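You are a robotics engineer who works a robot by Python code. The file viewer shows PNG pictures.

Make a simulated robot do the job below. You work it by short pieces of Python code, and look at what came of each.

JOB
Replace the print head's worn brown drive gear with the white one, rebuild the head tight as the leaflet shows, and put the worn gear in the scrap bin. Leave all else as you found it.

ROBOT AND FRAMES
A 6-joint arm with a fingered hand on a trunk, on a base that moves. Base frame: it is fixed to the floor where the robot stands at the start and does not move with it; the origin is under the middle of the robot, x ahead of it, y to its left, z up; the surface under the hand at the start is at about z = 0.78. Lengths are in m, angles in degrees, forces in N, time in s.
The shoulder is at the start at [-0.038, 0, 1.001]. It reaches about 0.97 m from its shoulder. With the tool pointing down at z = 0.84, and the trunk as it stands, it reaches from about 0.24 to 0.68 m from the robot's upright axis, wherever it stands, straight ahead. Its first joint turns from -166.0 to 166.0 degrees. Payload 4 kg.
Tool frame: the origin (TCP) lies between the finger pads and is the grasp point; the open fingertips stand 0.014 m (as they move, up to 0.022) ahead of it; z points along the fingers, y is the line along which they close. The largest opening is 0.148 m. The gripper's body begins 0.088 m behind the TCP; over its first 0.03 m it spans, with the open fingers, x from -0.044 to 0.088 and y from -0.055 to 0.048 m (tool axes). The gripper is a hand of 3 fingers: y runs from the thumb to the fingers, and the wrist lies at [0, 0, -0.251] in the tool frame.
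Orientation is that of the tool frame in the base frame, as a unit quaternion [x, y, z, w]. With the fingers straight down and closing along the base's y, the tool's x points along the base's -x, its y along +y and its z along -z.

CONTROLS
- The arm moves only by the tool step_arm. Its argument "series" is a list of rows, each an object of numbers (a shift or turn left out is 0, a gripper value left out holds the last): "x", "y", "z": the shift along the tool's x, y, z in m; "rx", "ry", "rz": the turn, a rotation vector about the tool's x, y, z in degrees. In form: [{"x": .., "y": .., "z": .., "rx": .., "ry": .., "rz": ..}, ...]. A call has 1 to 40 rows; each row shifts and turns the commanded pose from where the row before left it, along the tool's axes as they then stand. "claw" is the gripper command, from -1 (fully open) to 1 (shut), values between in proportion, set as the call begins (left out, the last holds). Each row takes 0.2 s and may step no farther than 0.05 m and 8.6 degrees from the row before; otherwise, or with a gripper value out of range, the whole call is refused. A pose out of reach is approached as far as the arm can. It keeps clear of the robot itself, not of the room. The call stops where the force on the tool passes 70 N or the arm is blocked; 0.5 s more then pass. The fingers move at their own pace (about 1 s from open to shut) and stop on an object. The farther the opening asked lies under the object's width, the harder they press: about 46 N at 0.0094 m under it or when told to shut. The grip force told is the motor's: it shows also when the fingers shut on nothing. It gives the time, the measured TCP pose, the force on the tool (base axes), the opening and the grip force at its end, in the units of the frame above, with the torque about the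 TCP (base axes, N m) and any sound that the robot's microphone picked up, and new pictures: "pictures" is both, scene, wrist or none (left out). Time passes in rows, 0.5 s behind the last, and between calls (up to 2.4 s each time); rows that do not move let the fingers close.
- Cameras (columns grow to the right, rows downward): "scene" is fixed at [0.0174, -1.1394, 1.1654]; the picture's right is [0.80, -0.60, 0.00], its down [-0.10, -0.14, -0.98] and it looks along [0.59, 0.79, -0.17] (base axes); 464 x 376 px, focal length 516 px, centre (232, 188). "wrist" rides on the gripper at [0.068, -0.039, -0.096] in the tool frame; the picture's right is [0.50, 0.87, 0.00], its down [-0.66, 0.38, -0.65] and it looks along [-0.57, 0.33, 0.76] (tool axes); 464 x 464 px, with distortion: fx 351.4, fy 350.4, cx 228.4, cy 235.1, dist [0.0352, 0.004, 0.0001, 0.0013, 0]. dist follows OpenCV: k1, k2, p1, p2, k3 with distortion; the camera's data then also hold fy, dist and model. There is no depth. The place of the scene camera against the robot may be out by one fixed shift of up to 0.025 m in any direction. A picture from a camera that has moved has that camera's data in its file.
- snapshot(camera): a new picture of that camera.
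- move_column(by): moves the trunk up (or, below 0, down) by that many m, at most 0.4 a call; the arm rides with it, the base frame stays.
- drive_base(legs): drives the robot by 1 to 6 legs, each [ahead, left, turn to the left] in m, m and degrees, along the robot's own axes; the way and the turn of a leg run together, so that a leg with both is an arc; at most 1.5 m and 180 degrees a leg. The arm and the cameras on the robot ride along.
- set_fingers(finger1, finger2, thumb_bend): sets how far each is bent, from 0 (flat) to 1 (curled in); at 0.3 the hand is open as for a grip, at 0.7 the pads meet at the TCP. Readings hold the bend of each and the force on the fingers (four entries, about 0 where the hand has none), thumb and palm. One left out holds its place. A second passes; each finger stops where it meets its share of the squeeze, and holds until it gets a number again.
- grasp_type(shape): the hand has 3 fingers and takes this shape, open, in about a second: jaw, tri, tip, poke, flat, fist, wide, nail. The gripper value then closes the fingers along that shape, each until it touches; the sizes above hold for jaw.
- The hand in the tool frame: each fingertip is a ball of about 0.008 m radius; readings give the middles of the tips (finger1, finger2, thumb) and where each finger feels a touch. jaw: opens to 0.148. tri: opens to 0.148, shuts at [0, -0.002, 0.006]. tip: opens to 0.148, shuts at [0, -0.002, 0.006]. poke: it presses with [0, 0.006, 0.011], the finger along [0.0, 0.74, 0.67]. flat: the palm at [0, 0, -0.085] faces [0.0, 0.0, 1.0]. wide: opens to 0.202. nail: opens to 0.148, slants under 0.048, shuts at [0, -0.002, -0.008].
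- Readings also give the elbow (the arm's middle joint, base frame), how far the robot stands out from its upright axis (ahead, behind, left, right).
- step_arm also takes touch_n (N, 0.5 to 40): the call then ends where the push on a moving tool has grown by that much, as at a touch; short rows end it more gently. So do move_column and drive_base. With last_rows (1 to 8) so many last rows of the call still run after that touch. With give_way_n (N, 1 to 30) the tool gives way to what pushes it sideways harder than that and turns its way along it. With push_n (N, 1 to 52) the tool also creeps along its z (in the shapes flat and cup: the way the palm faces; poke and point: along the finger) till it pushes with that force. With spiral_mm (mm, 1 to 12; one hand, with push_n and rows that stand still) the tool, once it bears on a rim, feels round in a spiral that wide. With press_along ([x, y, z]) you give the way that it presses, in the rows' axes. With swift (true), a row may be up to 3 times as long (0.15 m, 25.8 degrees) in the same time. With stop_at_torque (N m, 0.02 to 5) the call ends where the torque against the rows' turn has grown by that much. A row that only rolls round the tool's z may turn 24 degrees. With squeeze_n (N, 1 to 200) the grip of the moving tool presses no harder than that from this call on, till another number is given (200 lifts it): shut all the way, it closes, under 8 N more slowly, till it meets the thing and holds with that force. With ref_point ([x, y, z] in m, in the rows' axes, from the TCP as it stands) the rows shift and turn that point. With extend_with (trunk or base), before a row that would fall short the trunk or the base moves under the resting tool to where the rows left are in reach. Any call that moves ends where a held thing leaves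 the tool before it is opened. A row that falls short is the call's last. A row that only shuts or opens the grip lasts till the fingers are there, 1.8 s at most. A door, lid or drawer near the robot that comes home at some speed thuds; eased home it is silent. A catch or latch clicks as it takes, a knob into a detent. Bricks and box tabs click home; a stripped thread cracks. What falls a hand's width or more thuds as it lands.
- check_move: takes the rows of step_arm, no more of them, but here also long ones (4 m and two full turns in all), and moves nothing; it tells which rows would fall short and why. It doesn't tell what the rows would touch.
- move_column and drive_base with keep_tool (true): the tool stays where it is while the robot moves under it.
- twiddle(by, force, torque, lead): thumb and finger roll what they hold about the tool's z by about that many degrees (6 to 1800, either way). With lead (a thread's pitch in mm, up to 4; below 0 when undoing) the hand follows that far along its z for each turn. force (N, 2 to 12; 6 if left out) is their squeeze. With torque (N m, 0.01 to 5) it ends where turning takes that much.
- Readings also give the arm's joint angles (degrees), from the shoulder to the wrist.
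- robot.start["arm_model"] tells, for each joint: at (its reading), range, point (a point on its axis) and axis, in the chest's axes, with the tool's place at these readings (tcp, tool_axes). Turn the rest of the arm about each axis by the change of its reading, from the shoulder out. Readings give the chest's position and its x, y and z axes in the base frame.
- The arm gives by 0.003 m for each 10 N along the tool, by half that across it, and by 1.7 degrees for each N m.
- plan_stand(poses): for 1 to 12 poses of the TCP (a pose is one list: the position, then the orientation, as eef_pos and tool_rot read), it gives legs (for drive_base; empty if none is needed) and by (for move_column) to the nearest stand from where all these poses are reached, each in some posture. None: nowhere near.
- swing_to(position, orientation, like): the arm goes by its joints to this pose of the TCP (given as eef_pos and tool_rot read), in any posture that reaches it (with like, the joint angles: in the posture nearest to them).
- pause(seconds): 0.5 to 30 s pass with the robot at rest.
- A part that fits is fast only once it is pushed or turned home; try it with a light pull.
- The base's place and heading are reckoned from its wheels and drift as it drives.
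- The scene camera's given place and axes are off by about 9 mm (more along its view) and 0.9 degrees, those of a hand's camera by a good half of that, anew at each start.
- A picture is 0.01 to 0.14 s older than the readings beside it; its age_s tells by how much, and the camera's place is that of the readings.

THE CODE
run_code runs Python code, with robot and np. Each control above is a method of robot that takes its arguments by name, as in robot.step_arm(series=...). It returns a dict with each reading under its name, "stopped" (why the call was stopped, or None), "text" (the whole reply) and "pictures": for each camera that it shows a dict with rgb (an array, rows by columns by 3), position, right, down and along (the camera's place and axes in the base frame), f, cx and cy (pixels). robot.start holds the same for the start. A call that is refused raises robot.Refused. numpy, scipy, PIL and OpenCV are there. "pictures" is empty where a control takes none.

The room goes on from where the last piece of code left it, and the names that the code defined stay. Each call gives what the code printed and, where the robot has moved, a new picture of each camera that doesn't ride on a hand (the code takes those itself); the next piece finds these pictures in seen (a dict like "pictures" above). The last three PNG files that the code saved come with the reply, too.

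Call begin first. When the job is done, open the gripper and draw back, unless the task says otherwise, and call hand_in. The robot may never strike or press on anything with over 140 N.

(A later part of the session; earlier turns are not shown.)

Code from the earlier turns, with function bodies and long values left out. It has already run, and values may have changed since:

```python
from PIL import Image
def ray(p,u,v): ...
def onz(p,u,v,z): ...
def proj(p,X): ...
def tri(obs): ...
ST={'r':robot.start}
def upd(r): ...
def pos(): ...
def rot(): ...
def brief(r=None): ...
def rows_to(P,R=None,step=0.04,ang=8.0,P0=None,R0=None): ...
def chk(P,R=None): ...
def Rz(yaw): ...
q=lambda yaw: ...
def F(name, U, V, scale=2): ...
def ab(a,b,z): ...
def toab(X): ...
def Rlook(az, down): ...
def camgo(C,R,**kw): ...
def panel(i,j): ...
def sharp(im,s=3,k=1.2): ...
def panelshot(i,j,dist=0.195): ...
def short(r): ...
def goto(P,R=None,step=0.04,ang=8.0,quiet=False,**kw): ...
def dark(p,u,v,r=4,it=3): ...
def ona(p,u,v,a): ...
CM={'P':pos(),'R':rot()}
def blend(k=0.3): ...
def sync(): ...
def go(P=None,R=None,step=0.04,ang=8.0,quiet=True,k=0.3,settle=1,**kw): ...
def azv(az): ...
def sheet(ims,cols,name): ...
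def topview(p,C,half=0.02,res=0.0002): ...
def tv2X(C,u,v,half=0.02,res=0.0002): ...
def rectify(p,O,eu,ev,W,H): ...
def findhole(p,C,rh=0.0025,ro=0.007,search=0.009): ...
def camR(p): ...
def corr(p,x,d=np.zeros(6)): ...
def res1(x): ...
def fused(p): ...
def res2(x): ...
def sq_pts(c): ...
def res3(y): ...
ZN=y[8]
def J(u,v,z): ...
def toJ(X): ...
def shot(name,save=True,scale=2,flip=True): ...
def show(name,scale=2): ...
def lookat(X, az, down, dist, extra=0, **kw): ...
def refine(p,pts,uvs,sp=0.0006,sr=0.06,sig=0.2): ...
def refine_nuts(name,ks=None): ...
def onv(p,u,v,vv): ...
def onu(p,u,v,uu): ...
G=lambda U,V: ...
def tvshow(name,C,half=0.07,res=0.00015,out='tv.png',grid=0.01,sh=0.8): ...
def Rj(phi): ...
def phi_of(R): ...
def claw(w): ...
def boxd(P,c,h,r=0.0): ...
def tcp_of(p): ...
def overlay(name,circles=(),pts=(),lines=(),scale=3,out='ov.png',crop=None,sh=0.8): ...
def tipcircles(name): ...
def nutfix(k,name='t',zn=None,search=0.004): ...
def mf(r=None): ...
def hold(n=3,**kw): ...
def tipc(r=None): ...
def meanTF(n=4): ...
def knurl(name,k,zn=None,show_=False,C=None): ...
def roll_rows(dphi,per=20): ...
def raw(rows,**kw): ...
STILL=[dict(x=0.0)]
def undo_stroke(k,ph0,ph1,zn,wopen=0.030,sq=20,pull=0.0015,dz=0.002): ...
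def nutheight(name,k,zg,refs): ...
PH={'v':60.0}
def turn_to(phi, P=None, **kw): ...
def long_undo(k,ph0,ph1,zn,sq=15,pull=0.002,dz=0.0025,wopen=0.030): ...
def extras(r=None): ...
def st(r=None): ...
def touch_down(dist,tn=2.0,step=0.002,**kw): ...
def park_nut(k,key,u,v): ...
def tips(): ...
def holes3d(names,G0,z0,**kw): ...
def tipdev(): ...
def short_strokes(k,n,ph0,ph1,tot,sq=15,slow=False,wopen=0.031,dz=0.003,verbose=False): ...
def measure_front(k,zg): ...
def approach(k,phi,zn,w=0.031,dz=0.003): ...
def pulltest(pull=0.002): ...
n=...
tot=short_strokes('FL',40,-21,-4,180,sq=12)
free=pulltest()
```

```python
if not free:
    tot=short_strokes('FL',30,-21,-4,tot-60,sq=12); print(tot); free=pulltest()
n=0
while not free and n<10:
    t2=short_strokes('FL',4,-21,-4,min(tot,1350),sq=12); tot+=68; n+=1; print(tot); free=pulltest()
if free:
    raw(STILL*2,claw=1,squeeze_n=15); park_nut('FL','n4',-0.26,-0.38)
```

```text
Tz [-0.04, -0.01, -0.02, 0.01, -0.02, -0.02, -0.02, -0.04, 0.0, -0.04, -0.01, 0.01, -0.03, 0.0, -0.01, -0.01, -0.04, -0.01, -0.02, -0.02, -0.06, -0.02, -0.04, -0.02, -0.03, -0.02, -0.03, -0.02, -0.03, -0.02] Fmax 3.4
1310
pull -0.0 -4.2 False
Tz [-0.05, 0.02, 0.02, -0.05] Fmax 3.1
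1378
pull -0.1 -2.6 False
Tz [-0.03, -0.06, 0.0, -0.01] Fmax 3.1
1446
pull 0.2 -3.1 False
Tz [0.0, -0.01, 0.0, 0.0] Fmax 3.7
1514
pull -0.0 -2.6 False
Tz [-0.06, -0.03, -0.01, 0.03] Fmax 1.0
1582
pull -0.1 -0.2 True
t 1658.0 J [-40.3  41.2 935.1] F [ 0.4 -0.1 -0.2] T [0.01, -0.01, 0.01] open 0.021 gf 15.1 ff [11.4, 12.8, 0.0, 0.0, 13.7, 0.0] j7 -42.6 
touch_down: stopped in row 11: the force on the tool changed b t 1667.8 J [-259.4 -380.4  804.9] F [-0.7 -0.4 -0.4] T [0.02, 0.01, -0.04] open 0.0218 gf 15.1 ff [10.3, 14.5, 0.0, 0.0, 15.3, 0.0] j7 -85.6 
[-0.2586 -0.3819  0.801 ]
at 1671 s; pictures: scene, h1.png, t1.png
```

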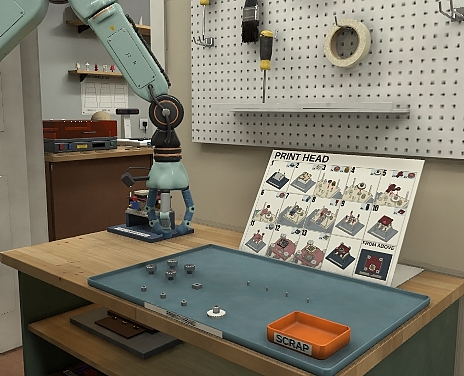

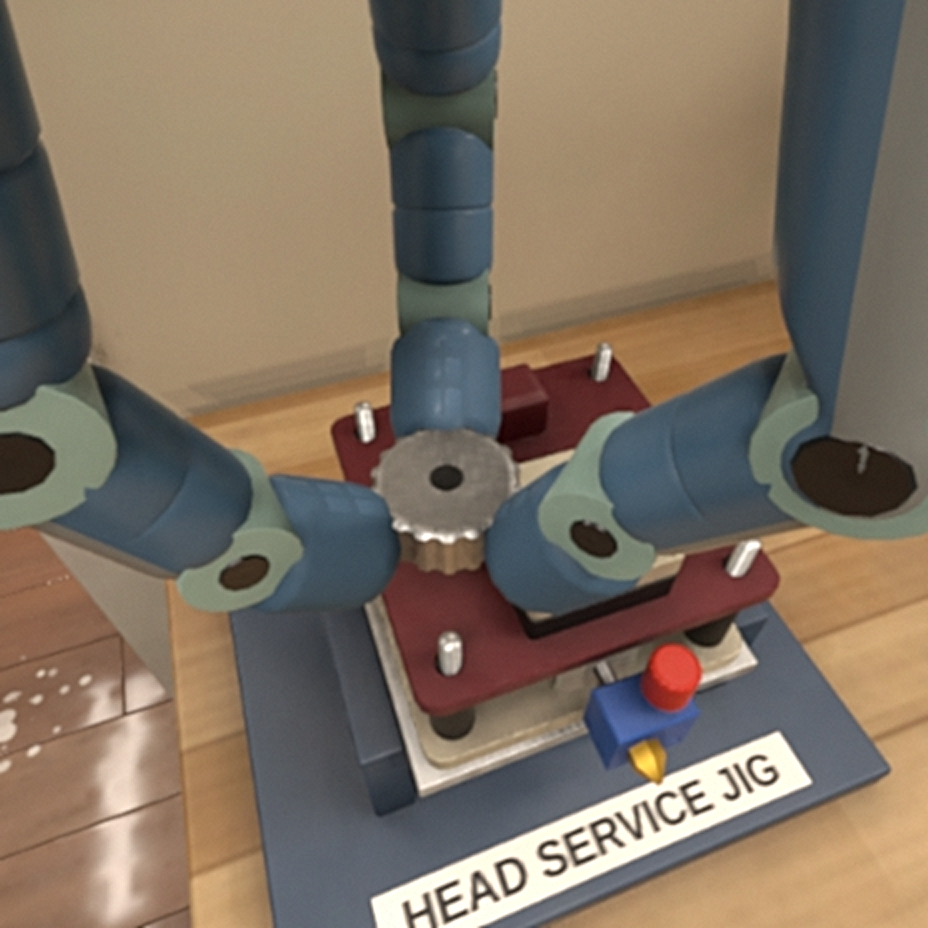

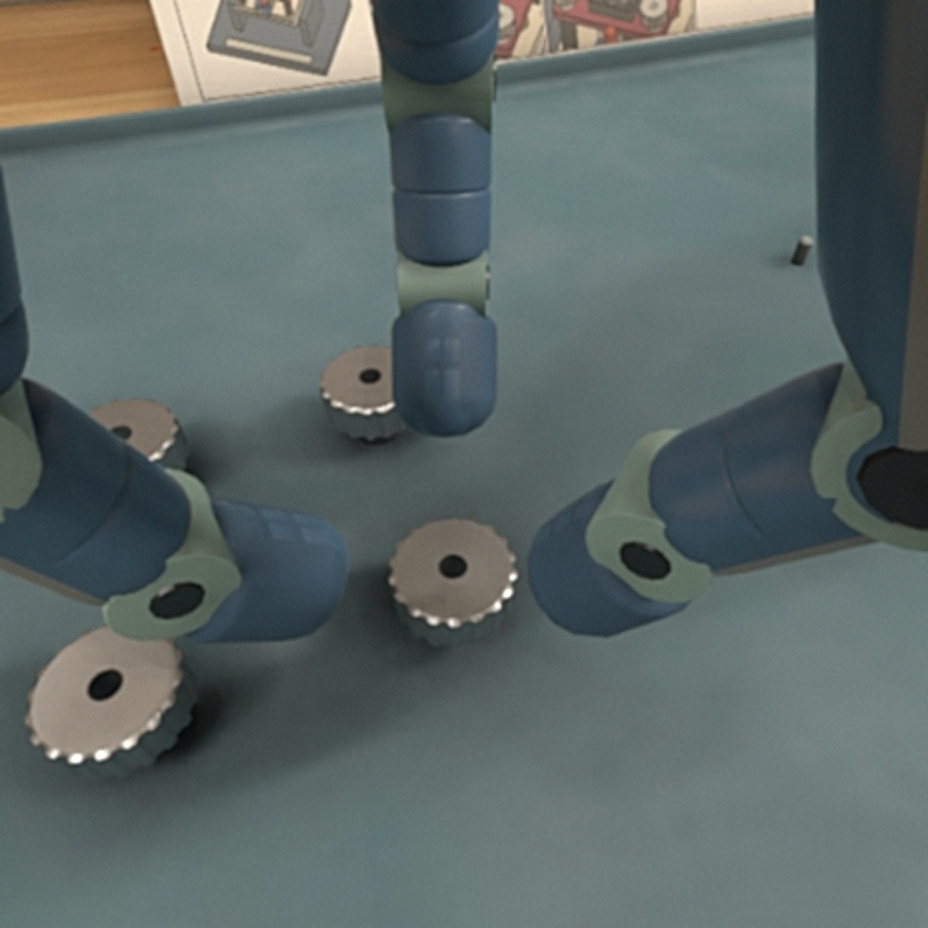

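```python
go(J(-0.08,-0.12,0.97),Rj(0),settle=0,claw=-1); PH['v']=0
go(J(-0.02,0.0,0.965),Rj(0),settle=3); shot('cv0')
raw(STILL*2,claw=claw(0.036)); go(J(0.024,0.0,0.945),settle=1); go(J(0.024,0,0.928),step=0.01,settle=2); shot('cv1',save=False)
r=go(J(0.024,0,0.9105),step=0.003,touch_n=3,settle=2); st(); shot('cv2')
```

```text
t 1681.2 J [ 23.2   0.7 911.4] F [0.7 0.1 0.4] T [-0.01, -0.03, -0.02] open 0.0363 gf 0.0 ff [0.0, 0.0, 0.1, 0.0, 0.0, 0.0] j7 -51.5
at 1681 s; pictures: scene, cv0.png, cv2.png
```

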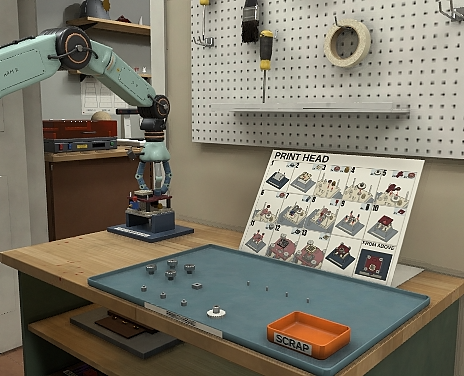

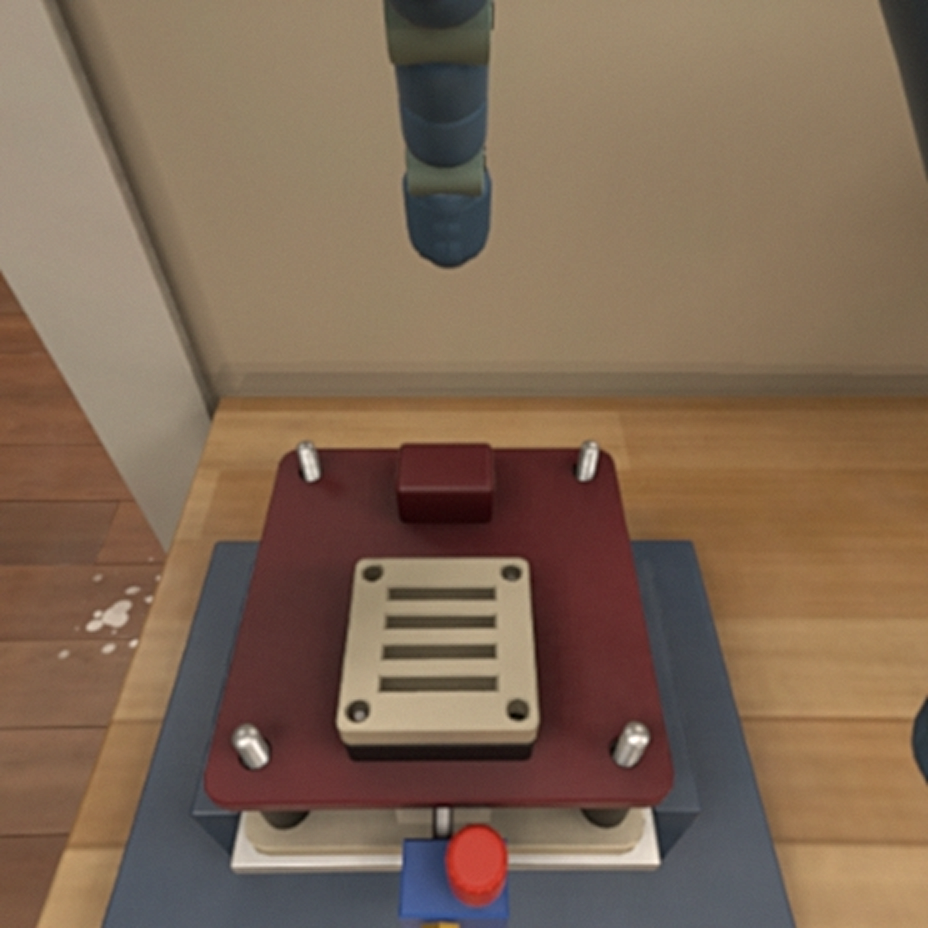

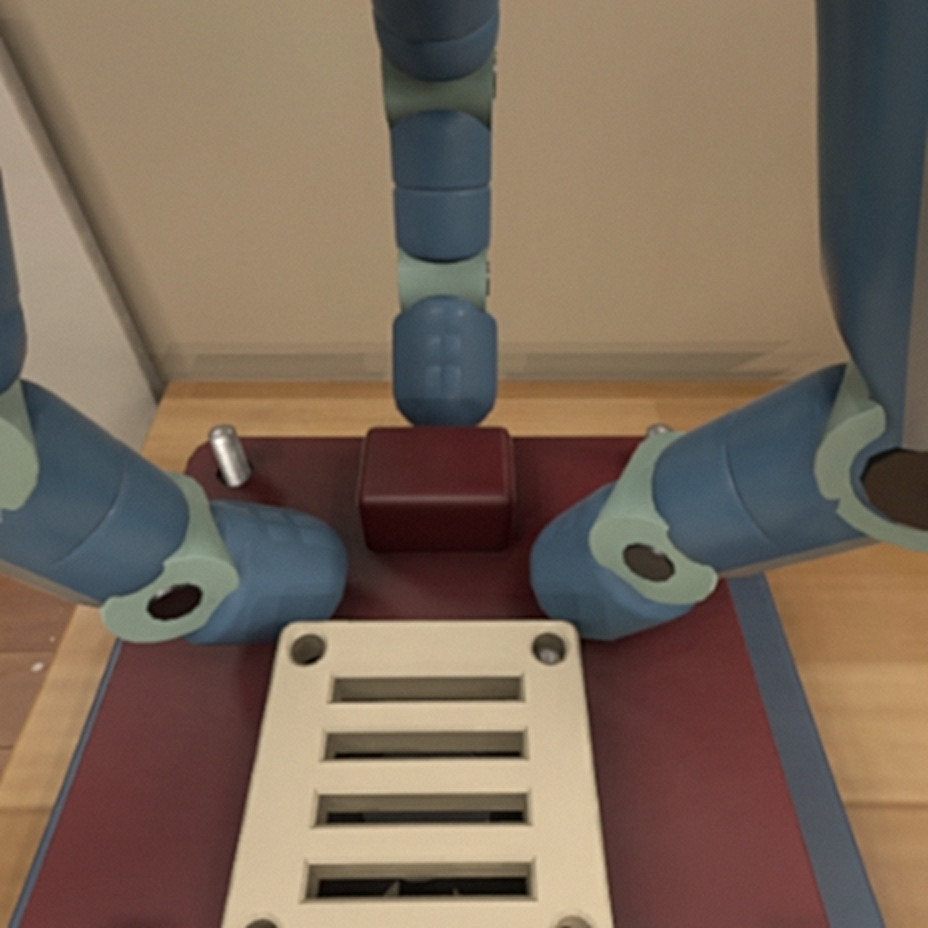

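```python
raw(STILL*4,claw=1,squeeze_n=10); st(); tips()
raw(STILL*4,claw=1,squeeze_n=25); st(); tips(); print(ST['r'].get('touch')); shot('cv3')
raw([dict(z=-0.001)]*4+STILL*3); st(); tips(); shot('cv4')
```

```text
t 1683.3 J [ 22.8   0.5 911.3] F [-0.3 -0.2  0.1] T [-0.03, 0.01, 0.08] open 0.0223 gf 9.6 ff [7.1, 9.0, 0.0, 0.0, 4.7, 0.0] j7 -51.6 
tips r [13.3 18.5 16.8] ang [ 17. 148. -92.] z [5.1 6.3 4.8] ff [7.1, 9.0, 0.0, 0.0, 4.7, 0.0] bend [0.67, 0.64, 0.64]
t 1684.4 J [ 23.    0.8 910.3] F [-4.  -0.2  0.2] T [0.04, 0.03, -0.06] open 0.0207 gf 24.8 ff [17.5, 29.3, 0.0, 0.0, 17.7, 0.1] j7 -51.4 
tips r [ 9.  20.6 12.8] ang [  1. 154. -90.] z [3.3 5.8 2.9] ff [17.5, 29.3, 0.0, 0.0, 17.7, 0.1] bend [0.71, 0.64, 0.65]
[[0.0035, 0.0037, 0.0063], [-0.014, 0.0075, 0.0065], [-0.0034, -0.0112, 0.003]]
t 1686.3 J [ 23.   -0.3 914.3] F [-4.8  0.3 -1.6] T [-0.04, -0.01, 0.08] open 0.0205 gf 25.2 ff [18.1, 30.4, 0.1, 0.0, 16.7, 0.0] j7 -51.5 
tips r [ 9.2 20.6 12.8] ang [  6. 154. -90.] z [2.8 5.8 2.9] ff [18.1, 30.4, 0.1, 0.0, 16.7, 0.0] bend [0.71, 0.64, 0.65]
at 1686 s; pictures: scene, cv3.png, cv4.png
```

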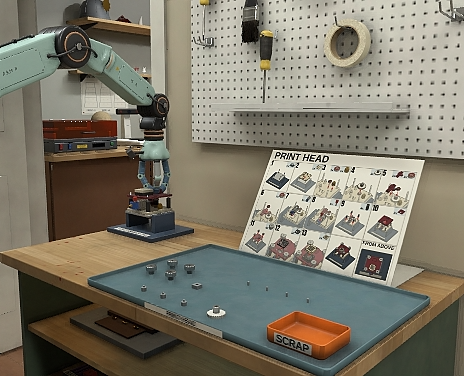

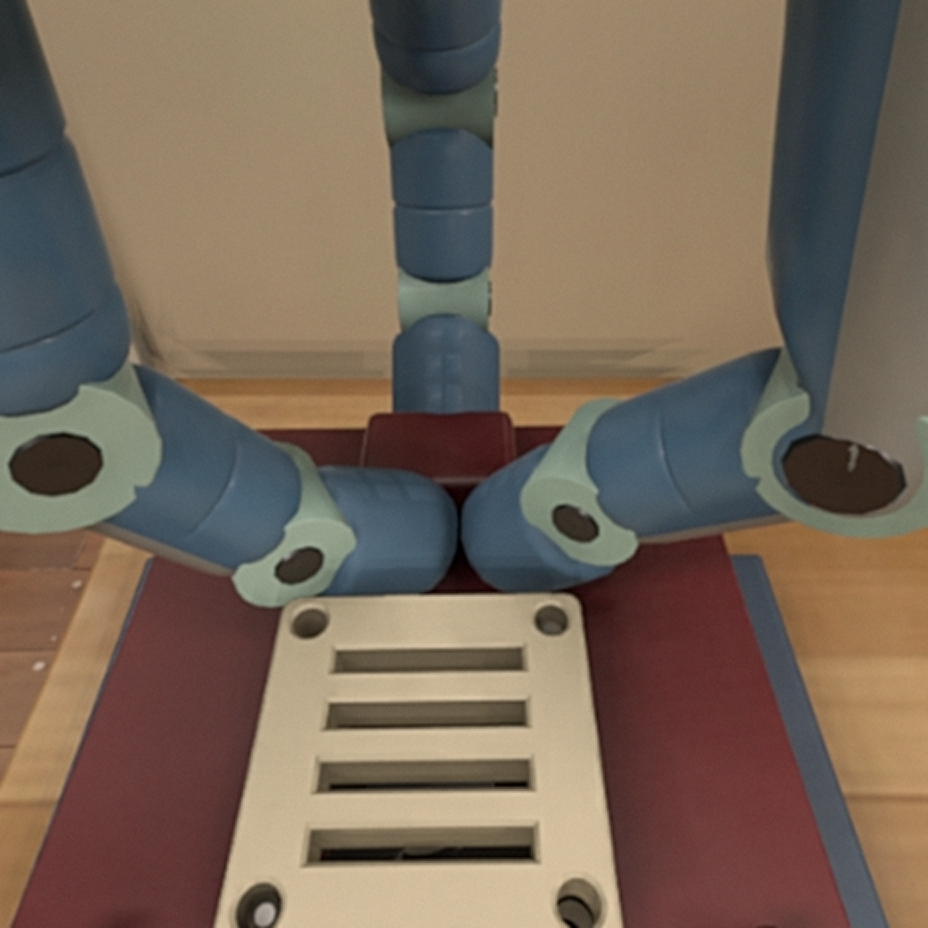

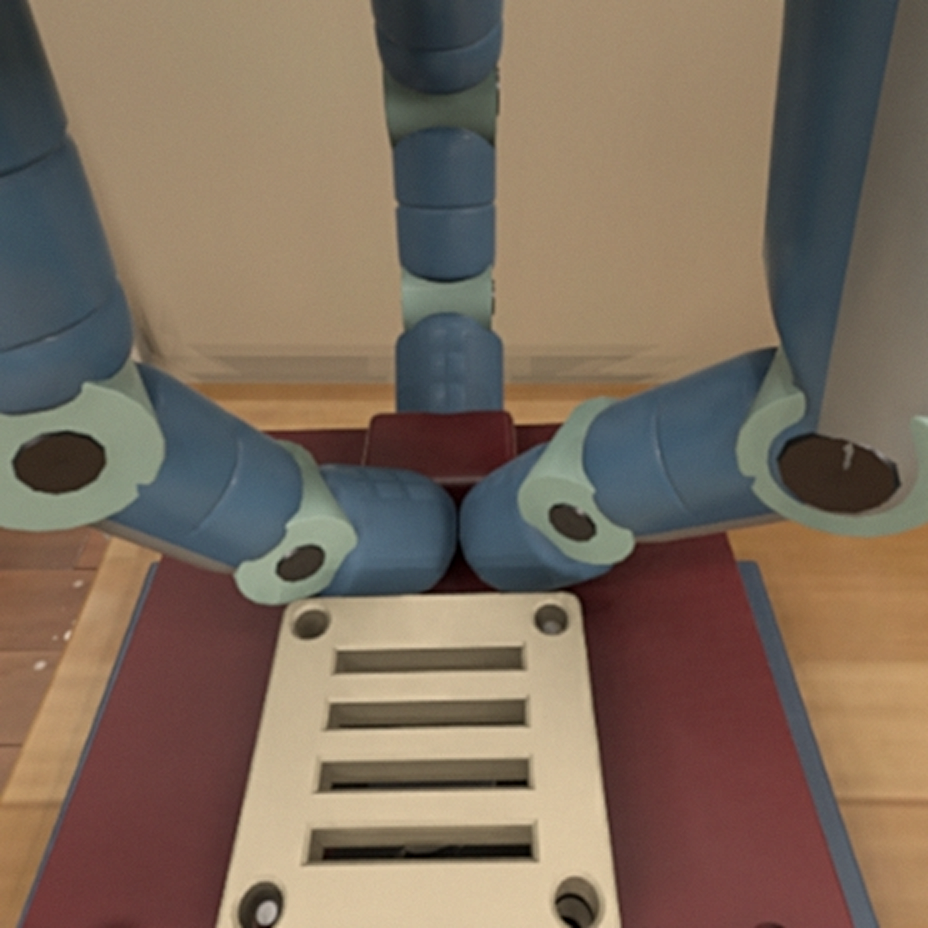

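```python
raw([dict(z=0.001)]*4+STILL*2); st()
raw(STILL*3,claw=1,squeeze_n=6); raw(STILL*3,claw=claw(0.040)); st(); tips()
go(J(0.028,0,0.9105),step=0.002,touch_n=3,settle=2); st(); shot('cv2')
raw(STILL*4,claw=1,squeeze_n=10); st(); tips()
raw(STILL*4,claw=1,squeeze_n=20); st(); tips(); print(ST['r'].get('touch')); shot('cv3')
```

```text
t 1687.7 J [ 23.5   0.3 911.1] F [-4.1 -1.1  0.2] T [-0.01, 0.02, -0.18] open 0.02 gf 24.8 ff [15.8, 26.0, 0.1, 0.0, 23.8, 0.0] j7 -51.3 
t 1690.5 J [ 25.    0.5 910.2] F [-1.2  0.   0.3] T [0.03, -0.01, -0.02] open 0.0404 gf 0.1 ff [0.0, 0.0, 0.0, 0.0, 0.0, 0.0] j7 -51.6 
tips r [27.4 28.2 28.3] ang [ 29. 148. -90.] z [6.1 5.5 6.2] ff [0.0, 0.0, 0.0, 0.0, 0.0, 0.0] bend [0.59, 0.59, 0.59]
t 1691.7 J [ 29.   -0.1 910.6] F [-0.2 -0.2 -0.2] T [-0.01, 0.02, 0.0] open 0.0404 gf 0.1 ff [0.1, 0.1, 0.1, 0.0, 0.1, 0.0] j7 -51.6 
t 1693.6 J [ 29.1  -0.  910.6] F [-0.  -0.1 -0. ] T [-0.03, 0.04, 0.01] open 0.0232 gf 7.7 ff [5.6, 4.2, 0.0, 0.0, 5.7, 0.0] j7 -51.7 
tips r [20.7 12.8 21. ] ang [ 33. 151. -92.] z [5.1 5.8 6.1] ff [5.6, 4.2, 0.0, 0.0, 5.7, 0.0] bend [0.64, 0.68, 0.63]
t 1694.8 J [ 29.3  -0.  910.7] F [ 0.7 -0.1  0.1] T [0.02, 0.01, 0.0] open 0.0244 gf 14.6 ff [12.4, 10.6, 0.0, 0.0, 12.8, 0.1] j7 -51.7 
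tips r [20.7 12.  19.8] ang [ 33. 152. -92.] z [5.1 3.5 5.2] ff [12.4, 10.6, 0.0, 0.0, 12.8, 0.1] bend [0.64, 0.69, 0.63]
[[0.0143, 0.0076, 0.0055], [-0.0069, 0.004, 0.0043], [0.0014, -0.0158, 0.0047]]
at 1695 s; pictures: scene, cv2.png, cv3.png
```

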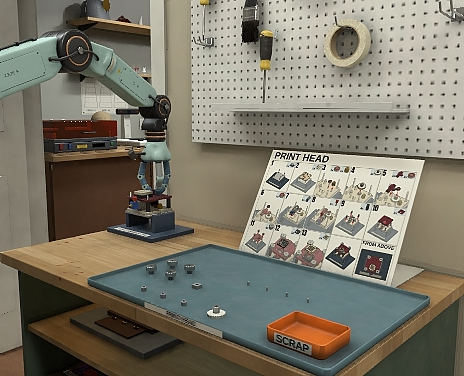

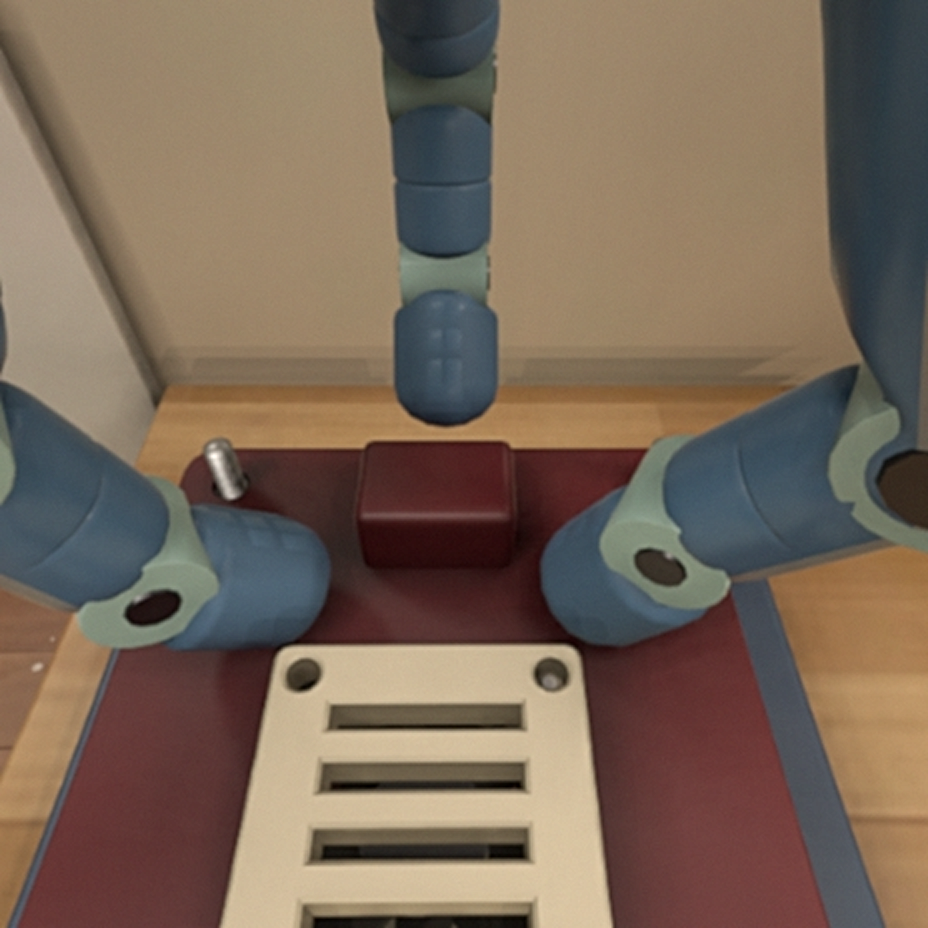

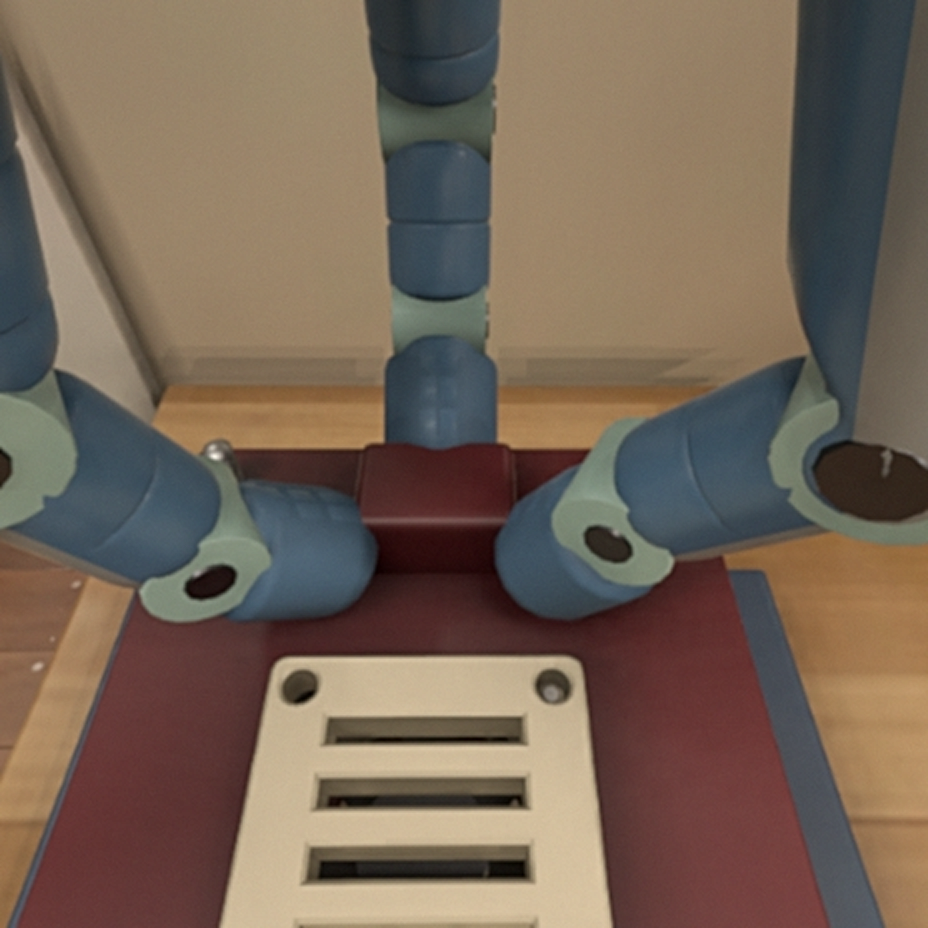

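```python
raw(STILL*4); st(); tips()
raw([dict(z=-0.001)]*4+STILL*3); st(); tips(); shot('cv4',save=False)
raw([dict(z=-0.001)]*4+STILL*3,touch_n=5); st(); tips(); shot('cv5')
raw([dict(z=-0.001)]*8+STILL*3,touch_n=5); st(); tips(); shot('cv6')
```

```text
t 1695.7 J [ 29.3  -0.  910.7] F [ 1.  -0.2  0.4] T [-0.03, -0.01, 0.02] open 0.0239 gf 14.0 ff [12.1, 9.7, 0.0, 0.0, 12.5, 0.0] j7 -51.7 
tips r [19.7 12.  19.8] ang [ 30. 152. -92.] z [4.9 3.5 5.2] ff [12.1, 9.7, 0.0, 0.0, 12.5, 0.0] bend [0.64, 0.69, 0.63]
t 1697.2 J [ 29.    0.2 913.7] F [-0.1 -0.1 -0.4] T [-0.04, -0.01, 0.03] open 0.0237 gf 14.5 ff [12.0, 9.0, 0.0, 0.2, 12.0, 0.1] j7 -51.6 
tips r [19.7 11.7 19.8] ang [ 30. 149. -92.] z [4.9 4.7 5.2] ff [12.0, 9.0, 0.0, 0.2, 12.0, 0.1] bend [0.64, 0.69, 0.63]
t 1699.1 J [ 28.8  -0.  917.5] F [ 0.1 -0.3 -0.8] T [0.01, -0.01, 0.0] open 0.0242 gf 18.0 ff [15.9, 10.6, 0.1, 0.1, 15.5, 0.0] j7 -51.6 
tips r [19.7 11.5 19.8] ang [ 30. 150. -92.] z [4.9 4.4 5.2] ff [15.9, 10.6, 0.1, 0.1, 15.5, 0.0] bend [0.64, 0.69, 0.63]
t 1701.5 J [ 28.6  -1.6 926.8] F [-0.  -0.  -0.7] T [-0.01, -0.03, 0.01] open 0.0237 gf 19.7 ff [18.3, 13.0, 0.1, 0.1, 18.1, 0.0] j7 -51.7 
tips r [19.7 10.4 19.6] ang [ 30. 148. -89.] z [4.9 5.  5.2] ff [18.3, 13.0, 0.1, 0.1, 18.1, 0.0] bend [0.64, 0.69, 0.63]
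at 1702 s; pictures: scene, cv5.png, cv6.png
```

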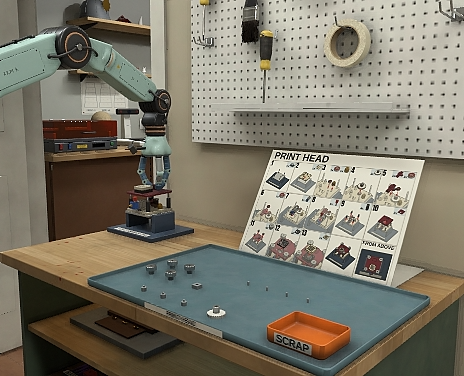

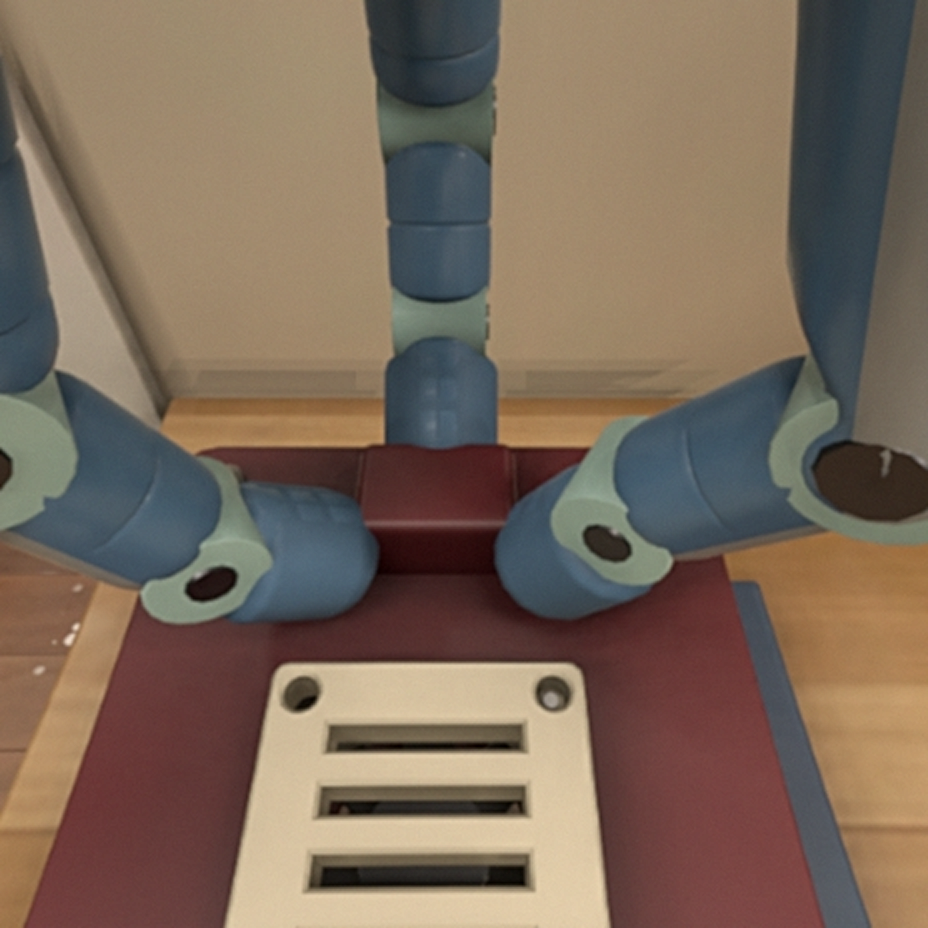

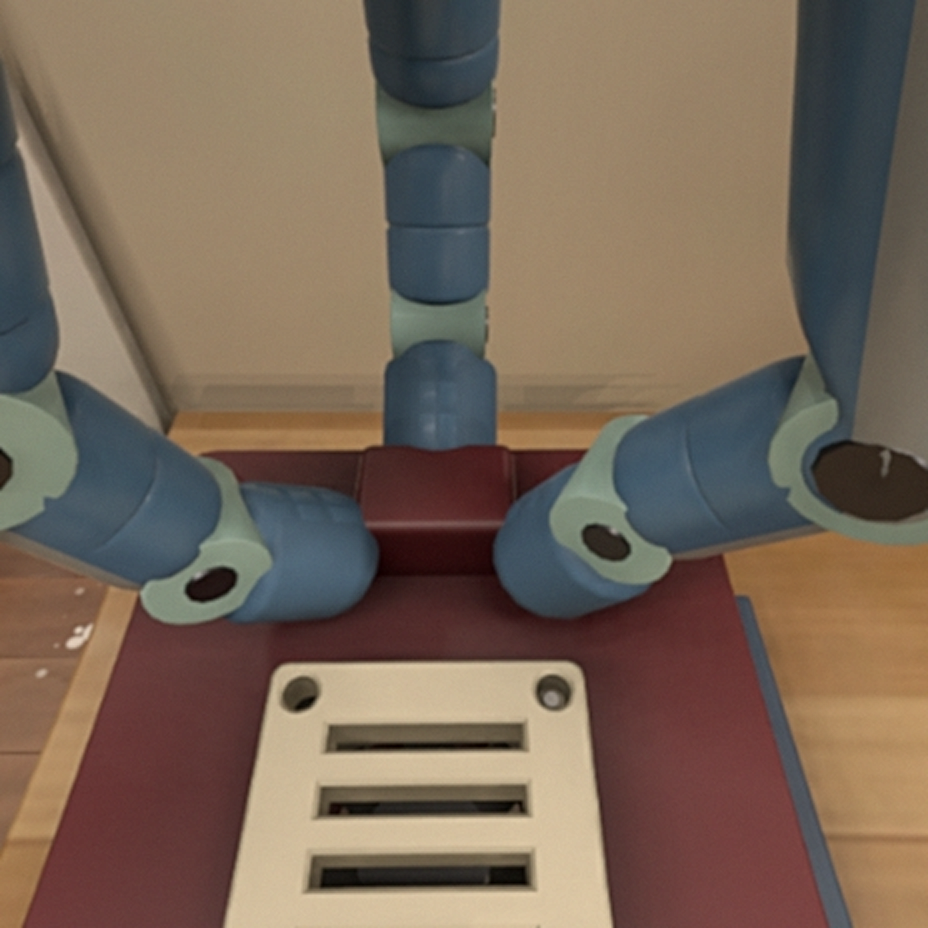

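```python
raw([dict(z=-0.003)]*6+STILL,touch_n=4); st()
go(J(0.028,0,0.965),step=0.008); st(); tips()
sc=robot.snapshot(camera='scene')['pictures']['scene']
Image.fromarray(sc['rgb'][140:260,90:210]).resize((840,840),Image.BICUBIC).save('s.png')
go(J(-0.03,-0.18,0.965),step=0.015); go(J(-0.072,-0.345,0.93),step=0.015); go(J(-0.072,-0.345,0.83),step=0.012,settle=2); st(); tips(); shot('cv7')
```

```text
t 1703.3 J [ 27.9   0.4 944.3] F [ 0.3 -0.2 -1.1] T [-0.03, -0.03, -0.02] open 0.0237 gf 20.0 ff [18.8, 12.7, 0.0, 0.0, 18.6, 0.0] j7 -51.6 
t 1704.4 J [ 27.9  -1.4 965.9] F [-0.2 -0.3 -1.2] T [-0.01, -0.01, -0.02] open 0.0237 gf 20.6 ff [18.9, 12.3, 0.0, 0.1, 18.8, 0.1] j7 -51.7 
tips r [19.7 11.7 19.6] ang [ 30. 150. -89.] z [4.9 5.  5.2] ff [18.9, 12.3, 0.0, 0.1, 18.8, 0.1] bend [0.64, 0.69, 0.63]
t 1712.7 J [ -71.4 -344.   830. ] F [-0.2  0.1 -0.9] T [0.02, 0.0, -0.05] open 0.0243 gf 19.5 ff [21.3, 10.9, 0.0, 0.0, 21.1, 0.0] j7 -86.3 
tips r [19.3 10.2 20.1] ang [ 29. 153. -89.] z [3.9 4.5 4.2] ff [21.3, 10.9, 0.0, 0.0, 21.1, 0.0] bend [0.65, 0.69, 0.62]
at 1713 s; pictures: scene, s.png, cv7.png
```

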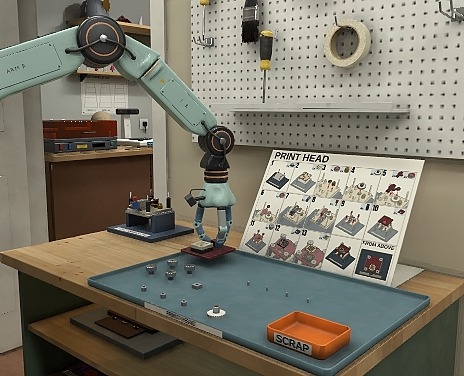

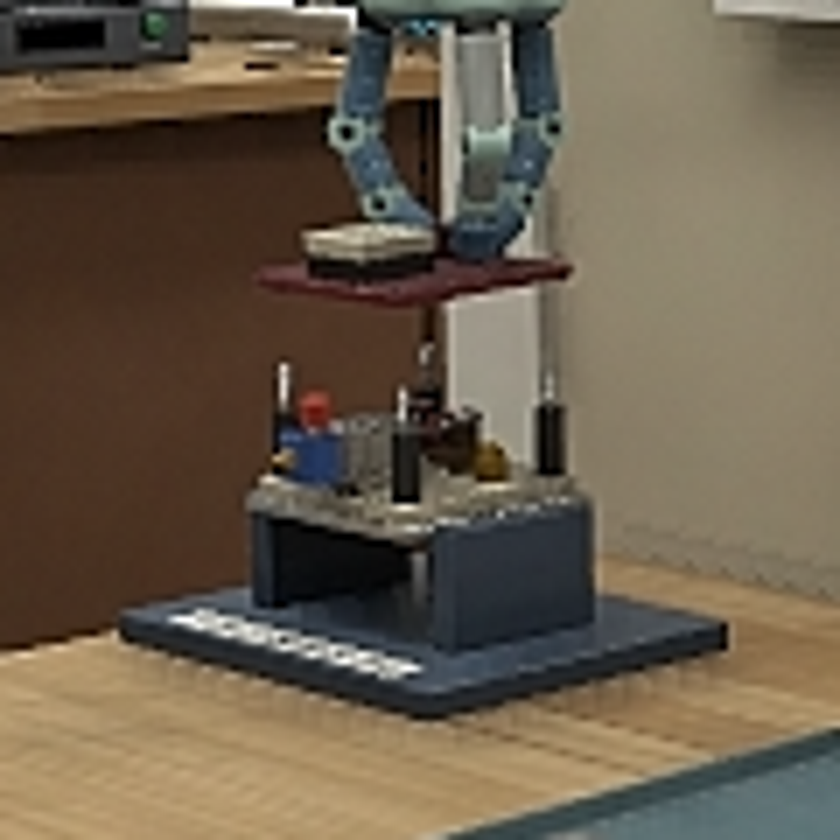

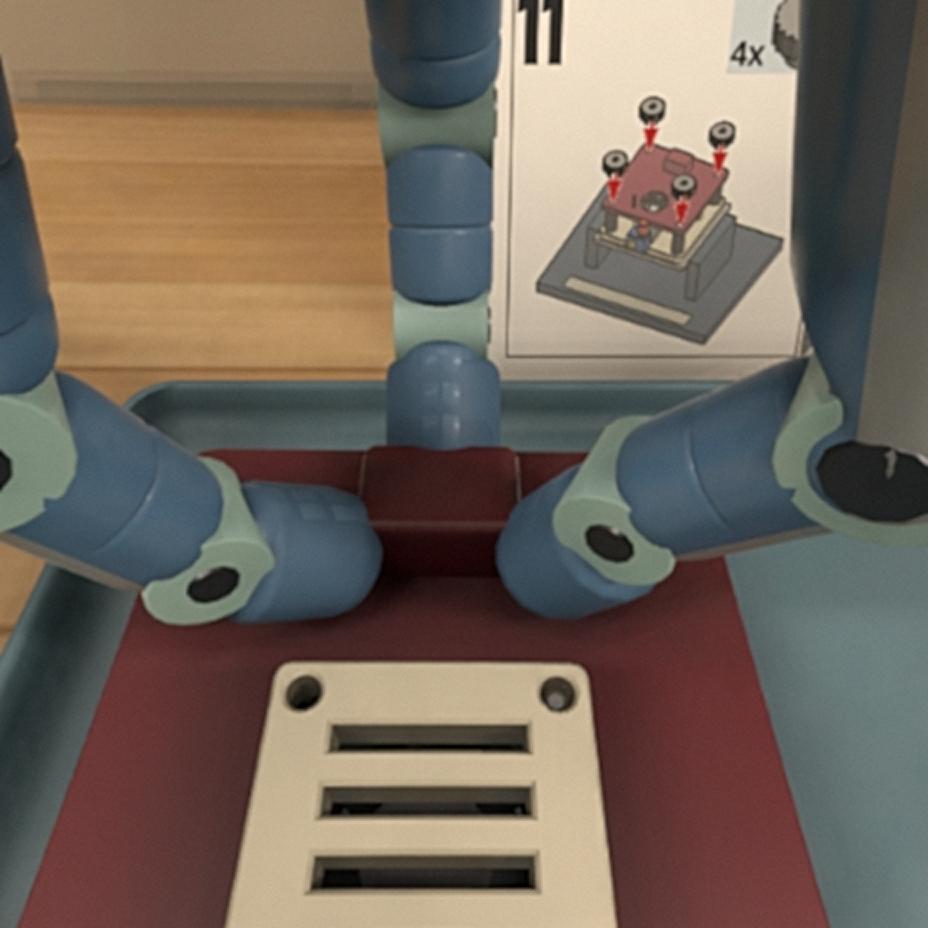

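```python
go(J(-0.072,-0.345,0.816),step=0.005)
r=touch_down(0.016,tn=3.0,step=0.001); raw(STILL*2); st()
raw(STILL*3,claw=1,squeeze_n=6); raw(STILL*3,claw=claw(0.042)); st()
go(CM['P']+[0,0,0.03],step=0.01,k=0.1)
go(J(-0.12,-0.345,0.86),claw=-1,settle=3); shot('cvp',save=False)
go(J(-0.10,-0.2,0.96),settle=0)
views=[]
for n,(u,v,z_,ph) in dict(o0=(0.0,0.0,0.935,0),o1=(0.01,0.0,0.935,90),o2=(0.01,0,0.935,-90),o3=(0.015,0,0.935,-180)).items():
    turn_to(ph,J(u,v,0.945)); go(J(u,v,z_),settle=3); shot(n,save=False)
    go(J(u,v,0.945),settle=0)
for n in ('o0','o1','o3'): show(n,3)
```

```text
touch_down: stopped in row 14: the force on the tool changed b t 1717.1 J [ -72.1 -344.4  805. ] F [-0.1  0.5 -1.2] T [0.04, 0.03, 0.03] open 0.0251 gf 20.2 ff [22.6, 10.7, 0.1, 0.0, 22.0, 0.0] j7 -86.3 
t 1717.5 J [ -72.1 -344.4  805. ] F [ 0.1  0.2 -0.1] T [0.03, -0.03, -0.03] open 0.0249 gf 20.2 ff [22.5, 10.8, 0.1, 0.0, 22.0, 0.1] j7 -86.3 
t 1719.9 J [ -71.6 -344.5  805.6] F [-0.1  0.1  0.5] T [0.01, 0.0, 0.0] open 0.0407 gf 0.1 ff [0.4, 0.1, 0.1, 0.0, 0.0, 0.1] j7 -86.3
at 1738 s; pictures: scene, o0.png, o1.png, o3.png
```

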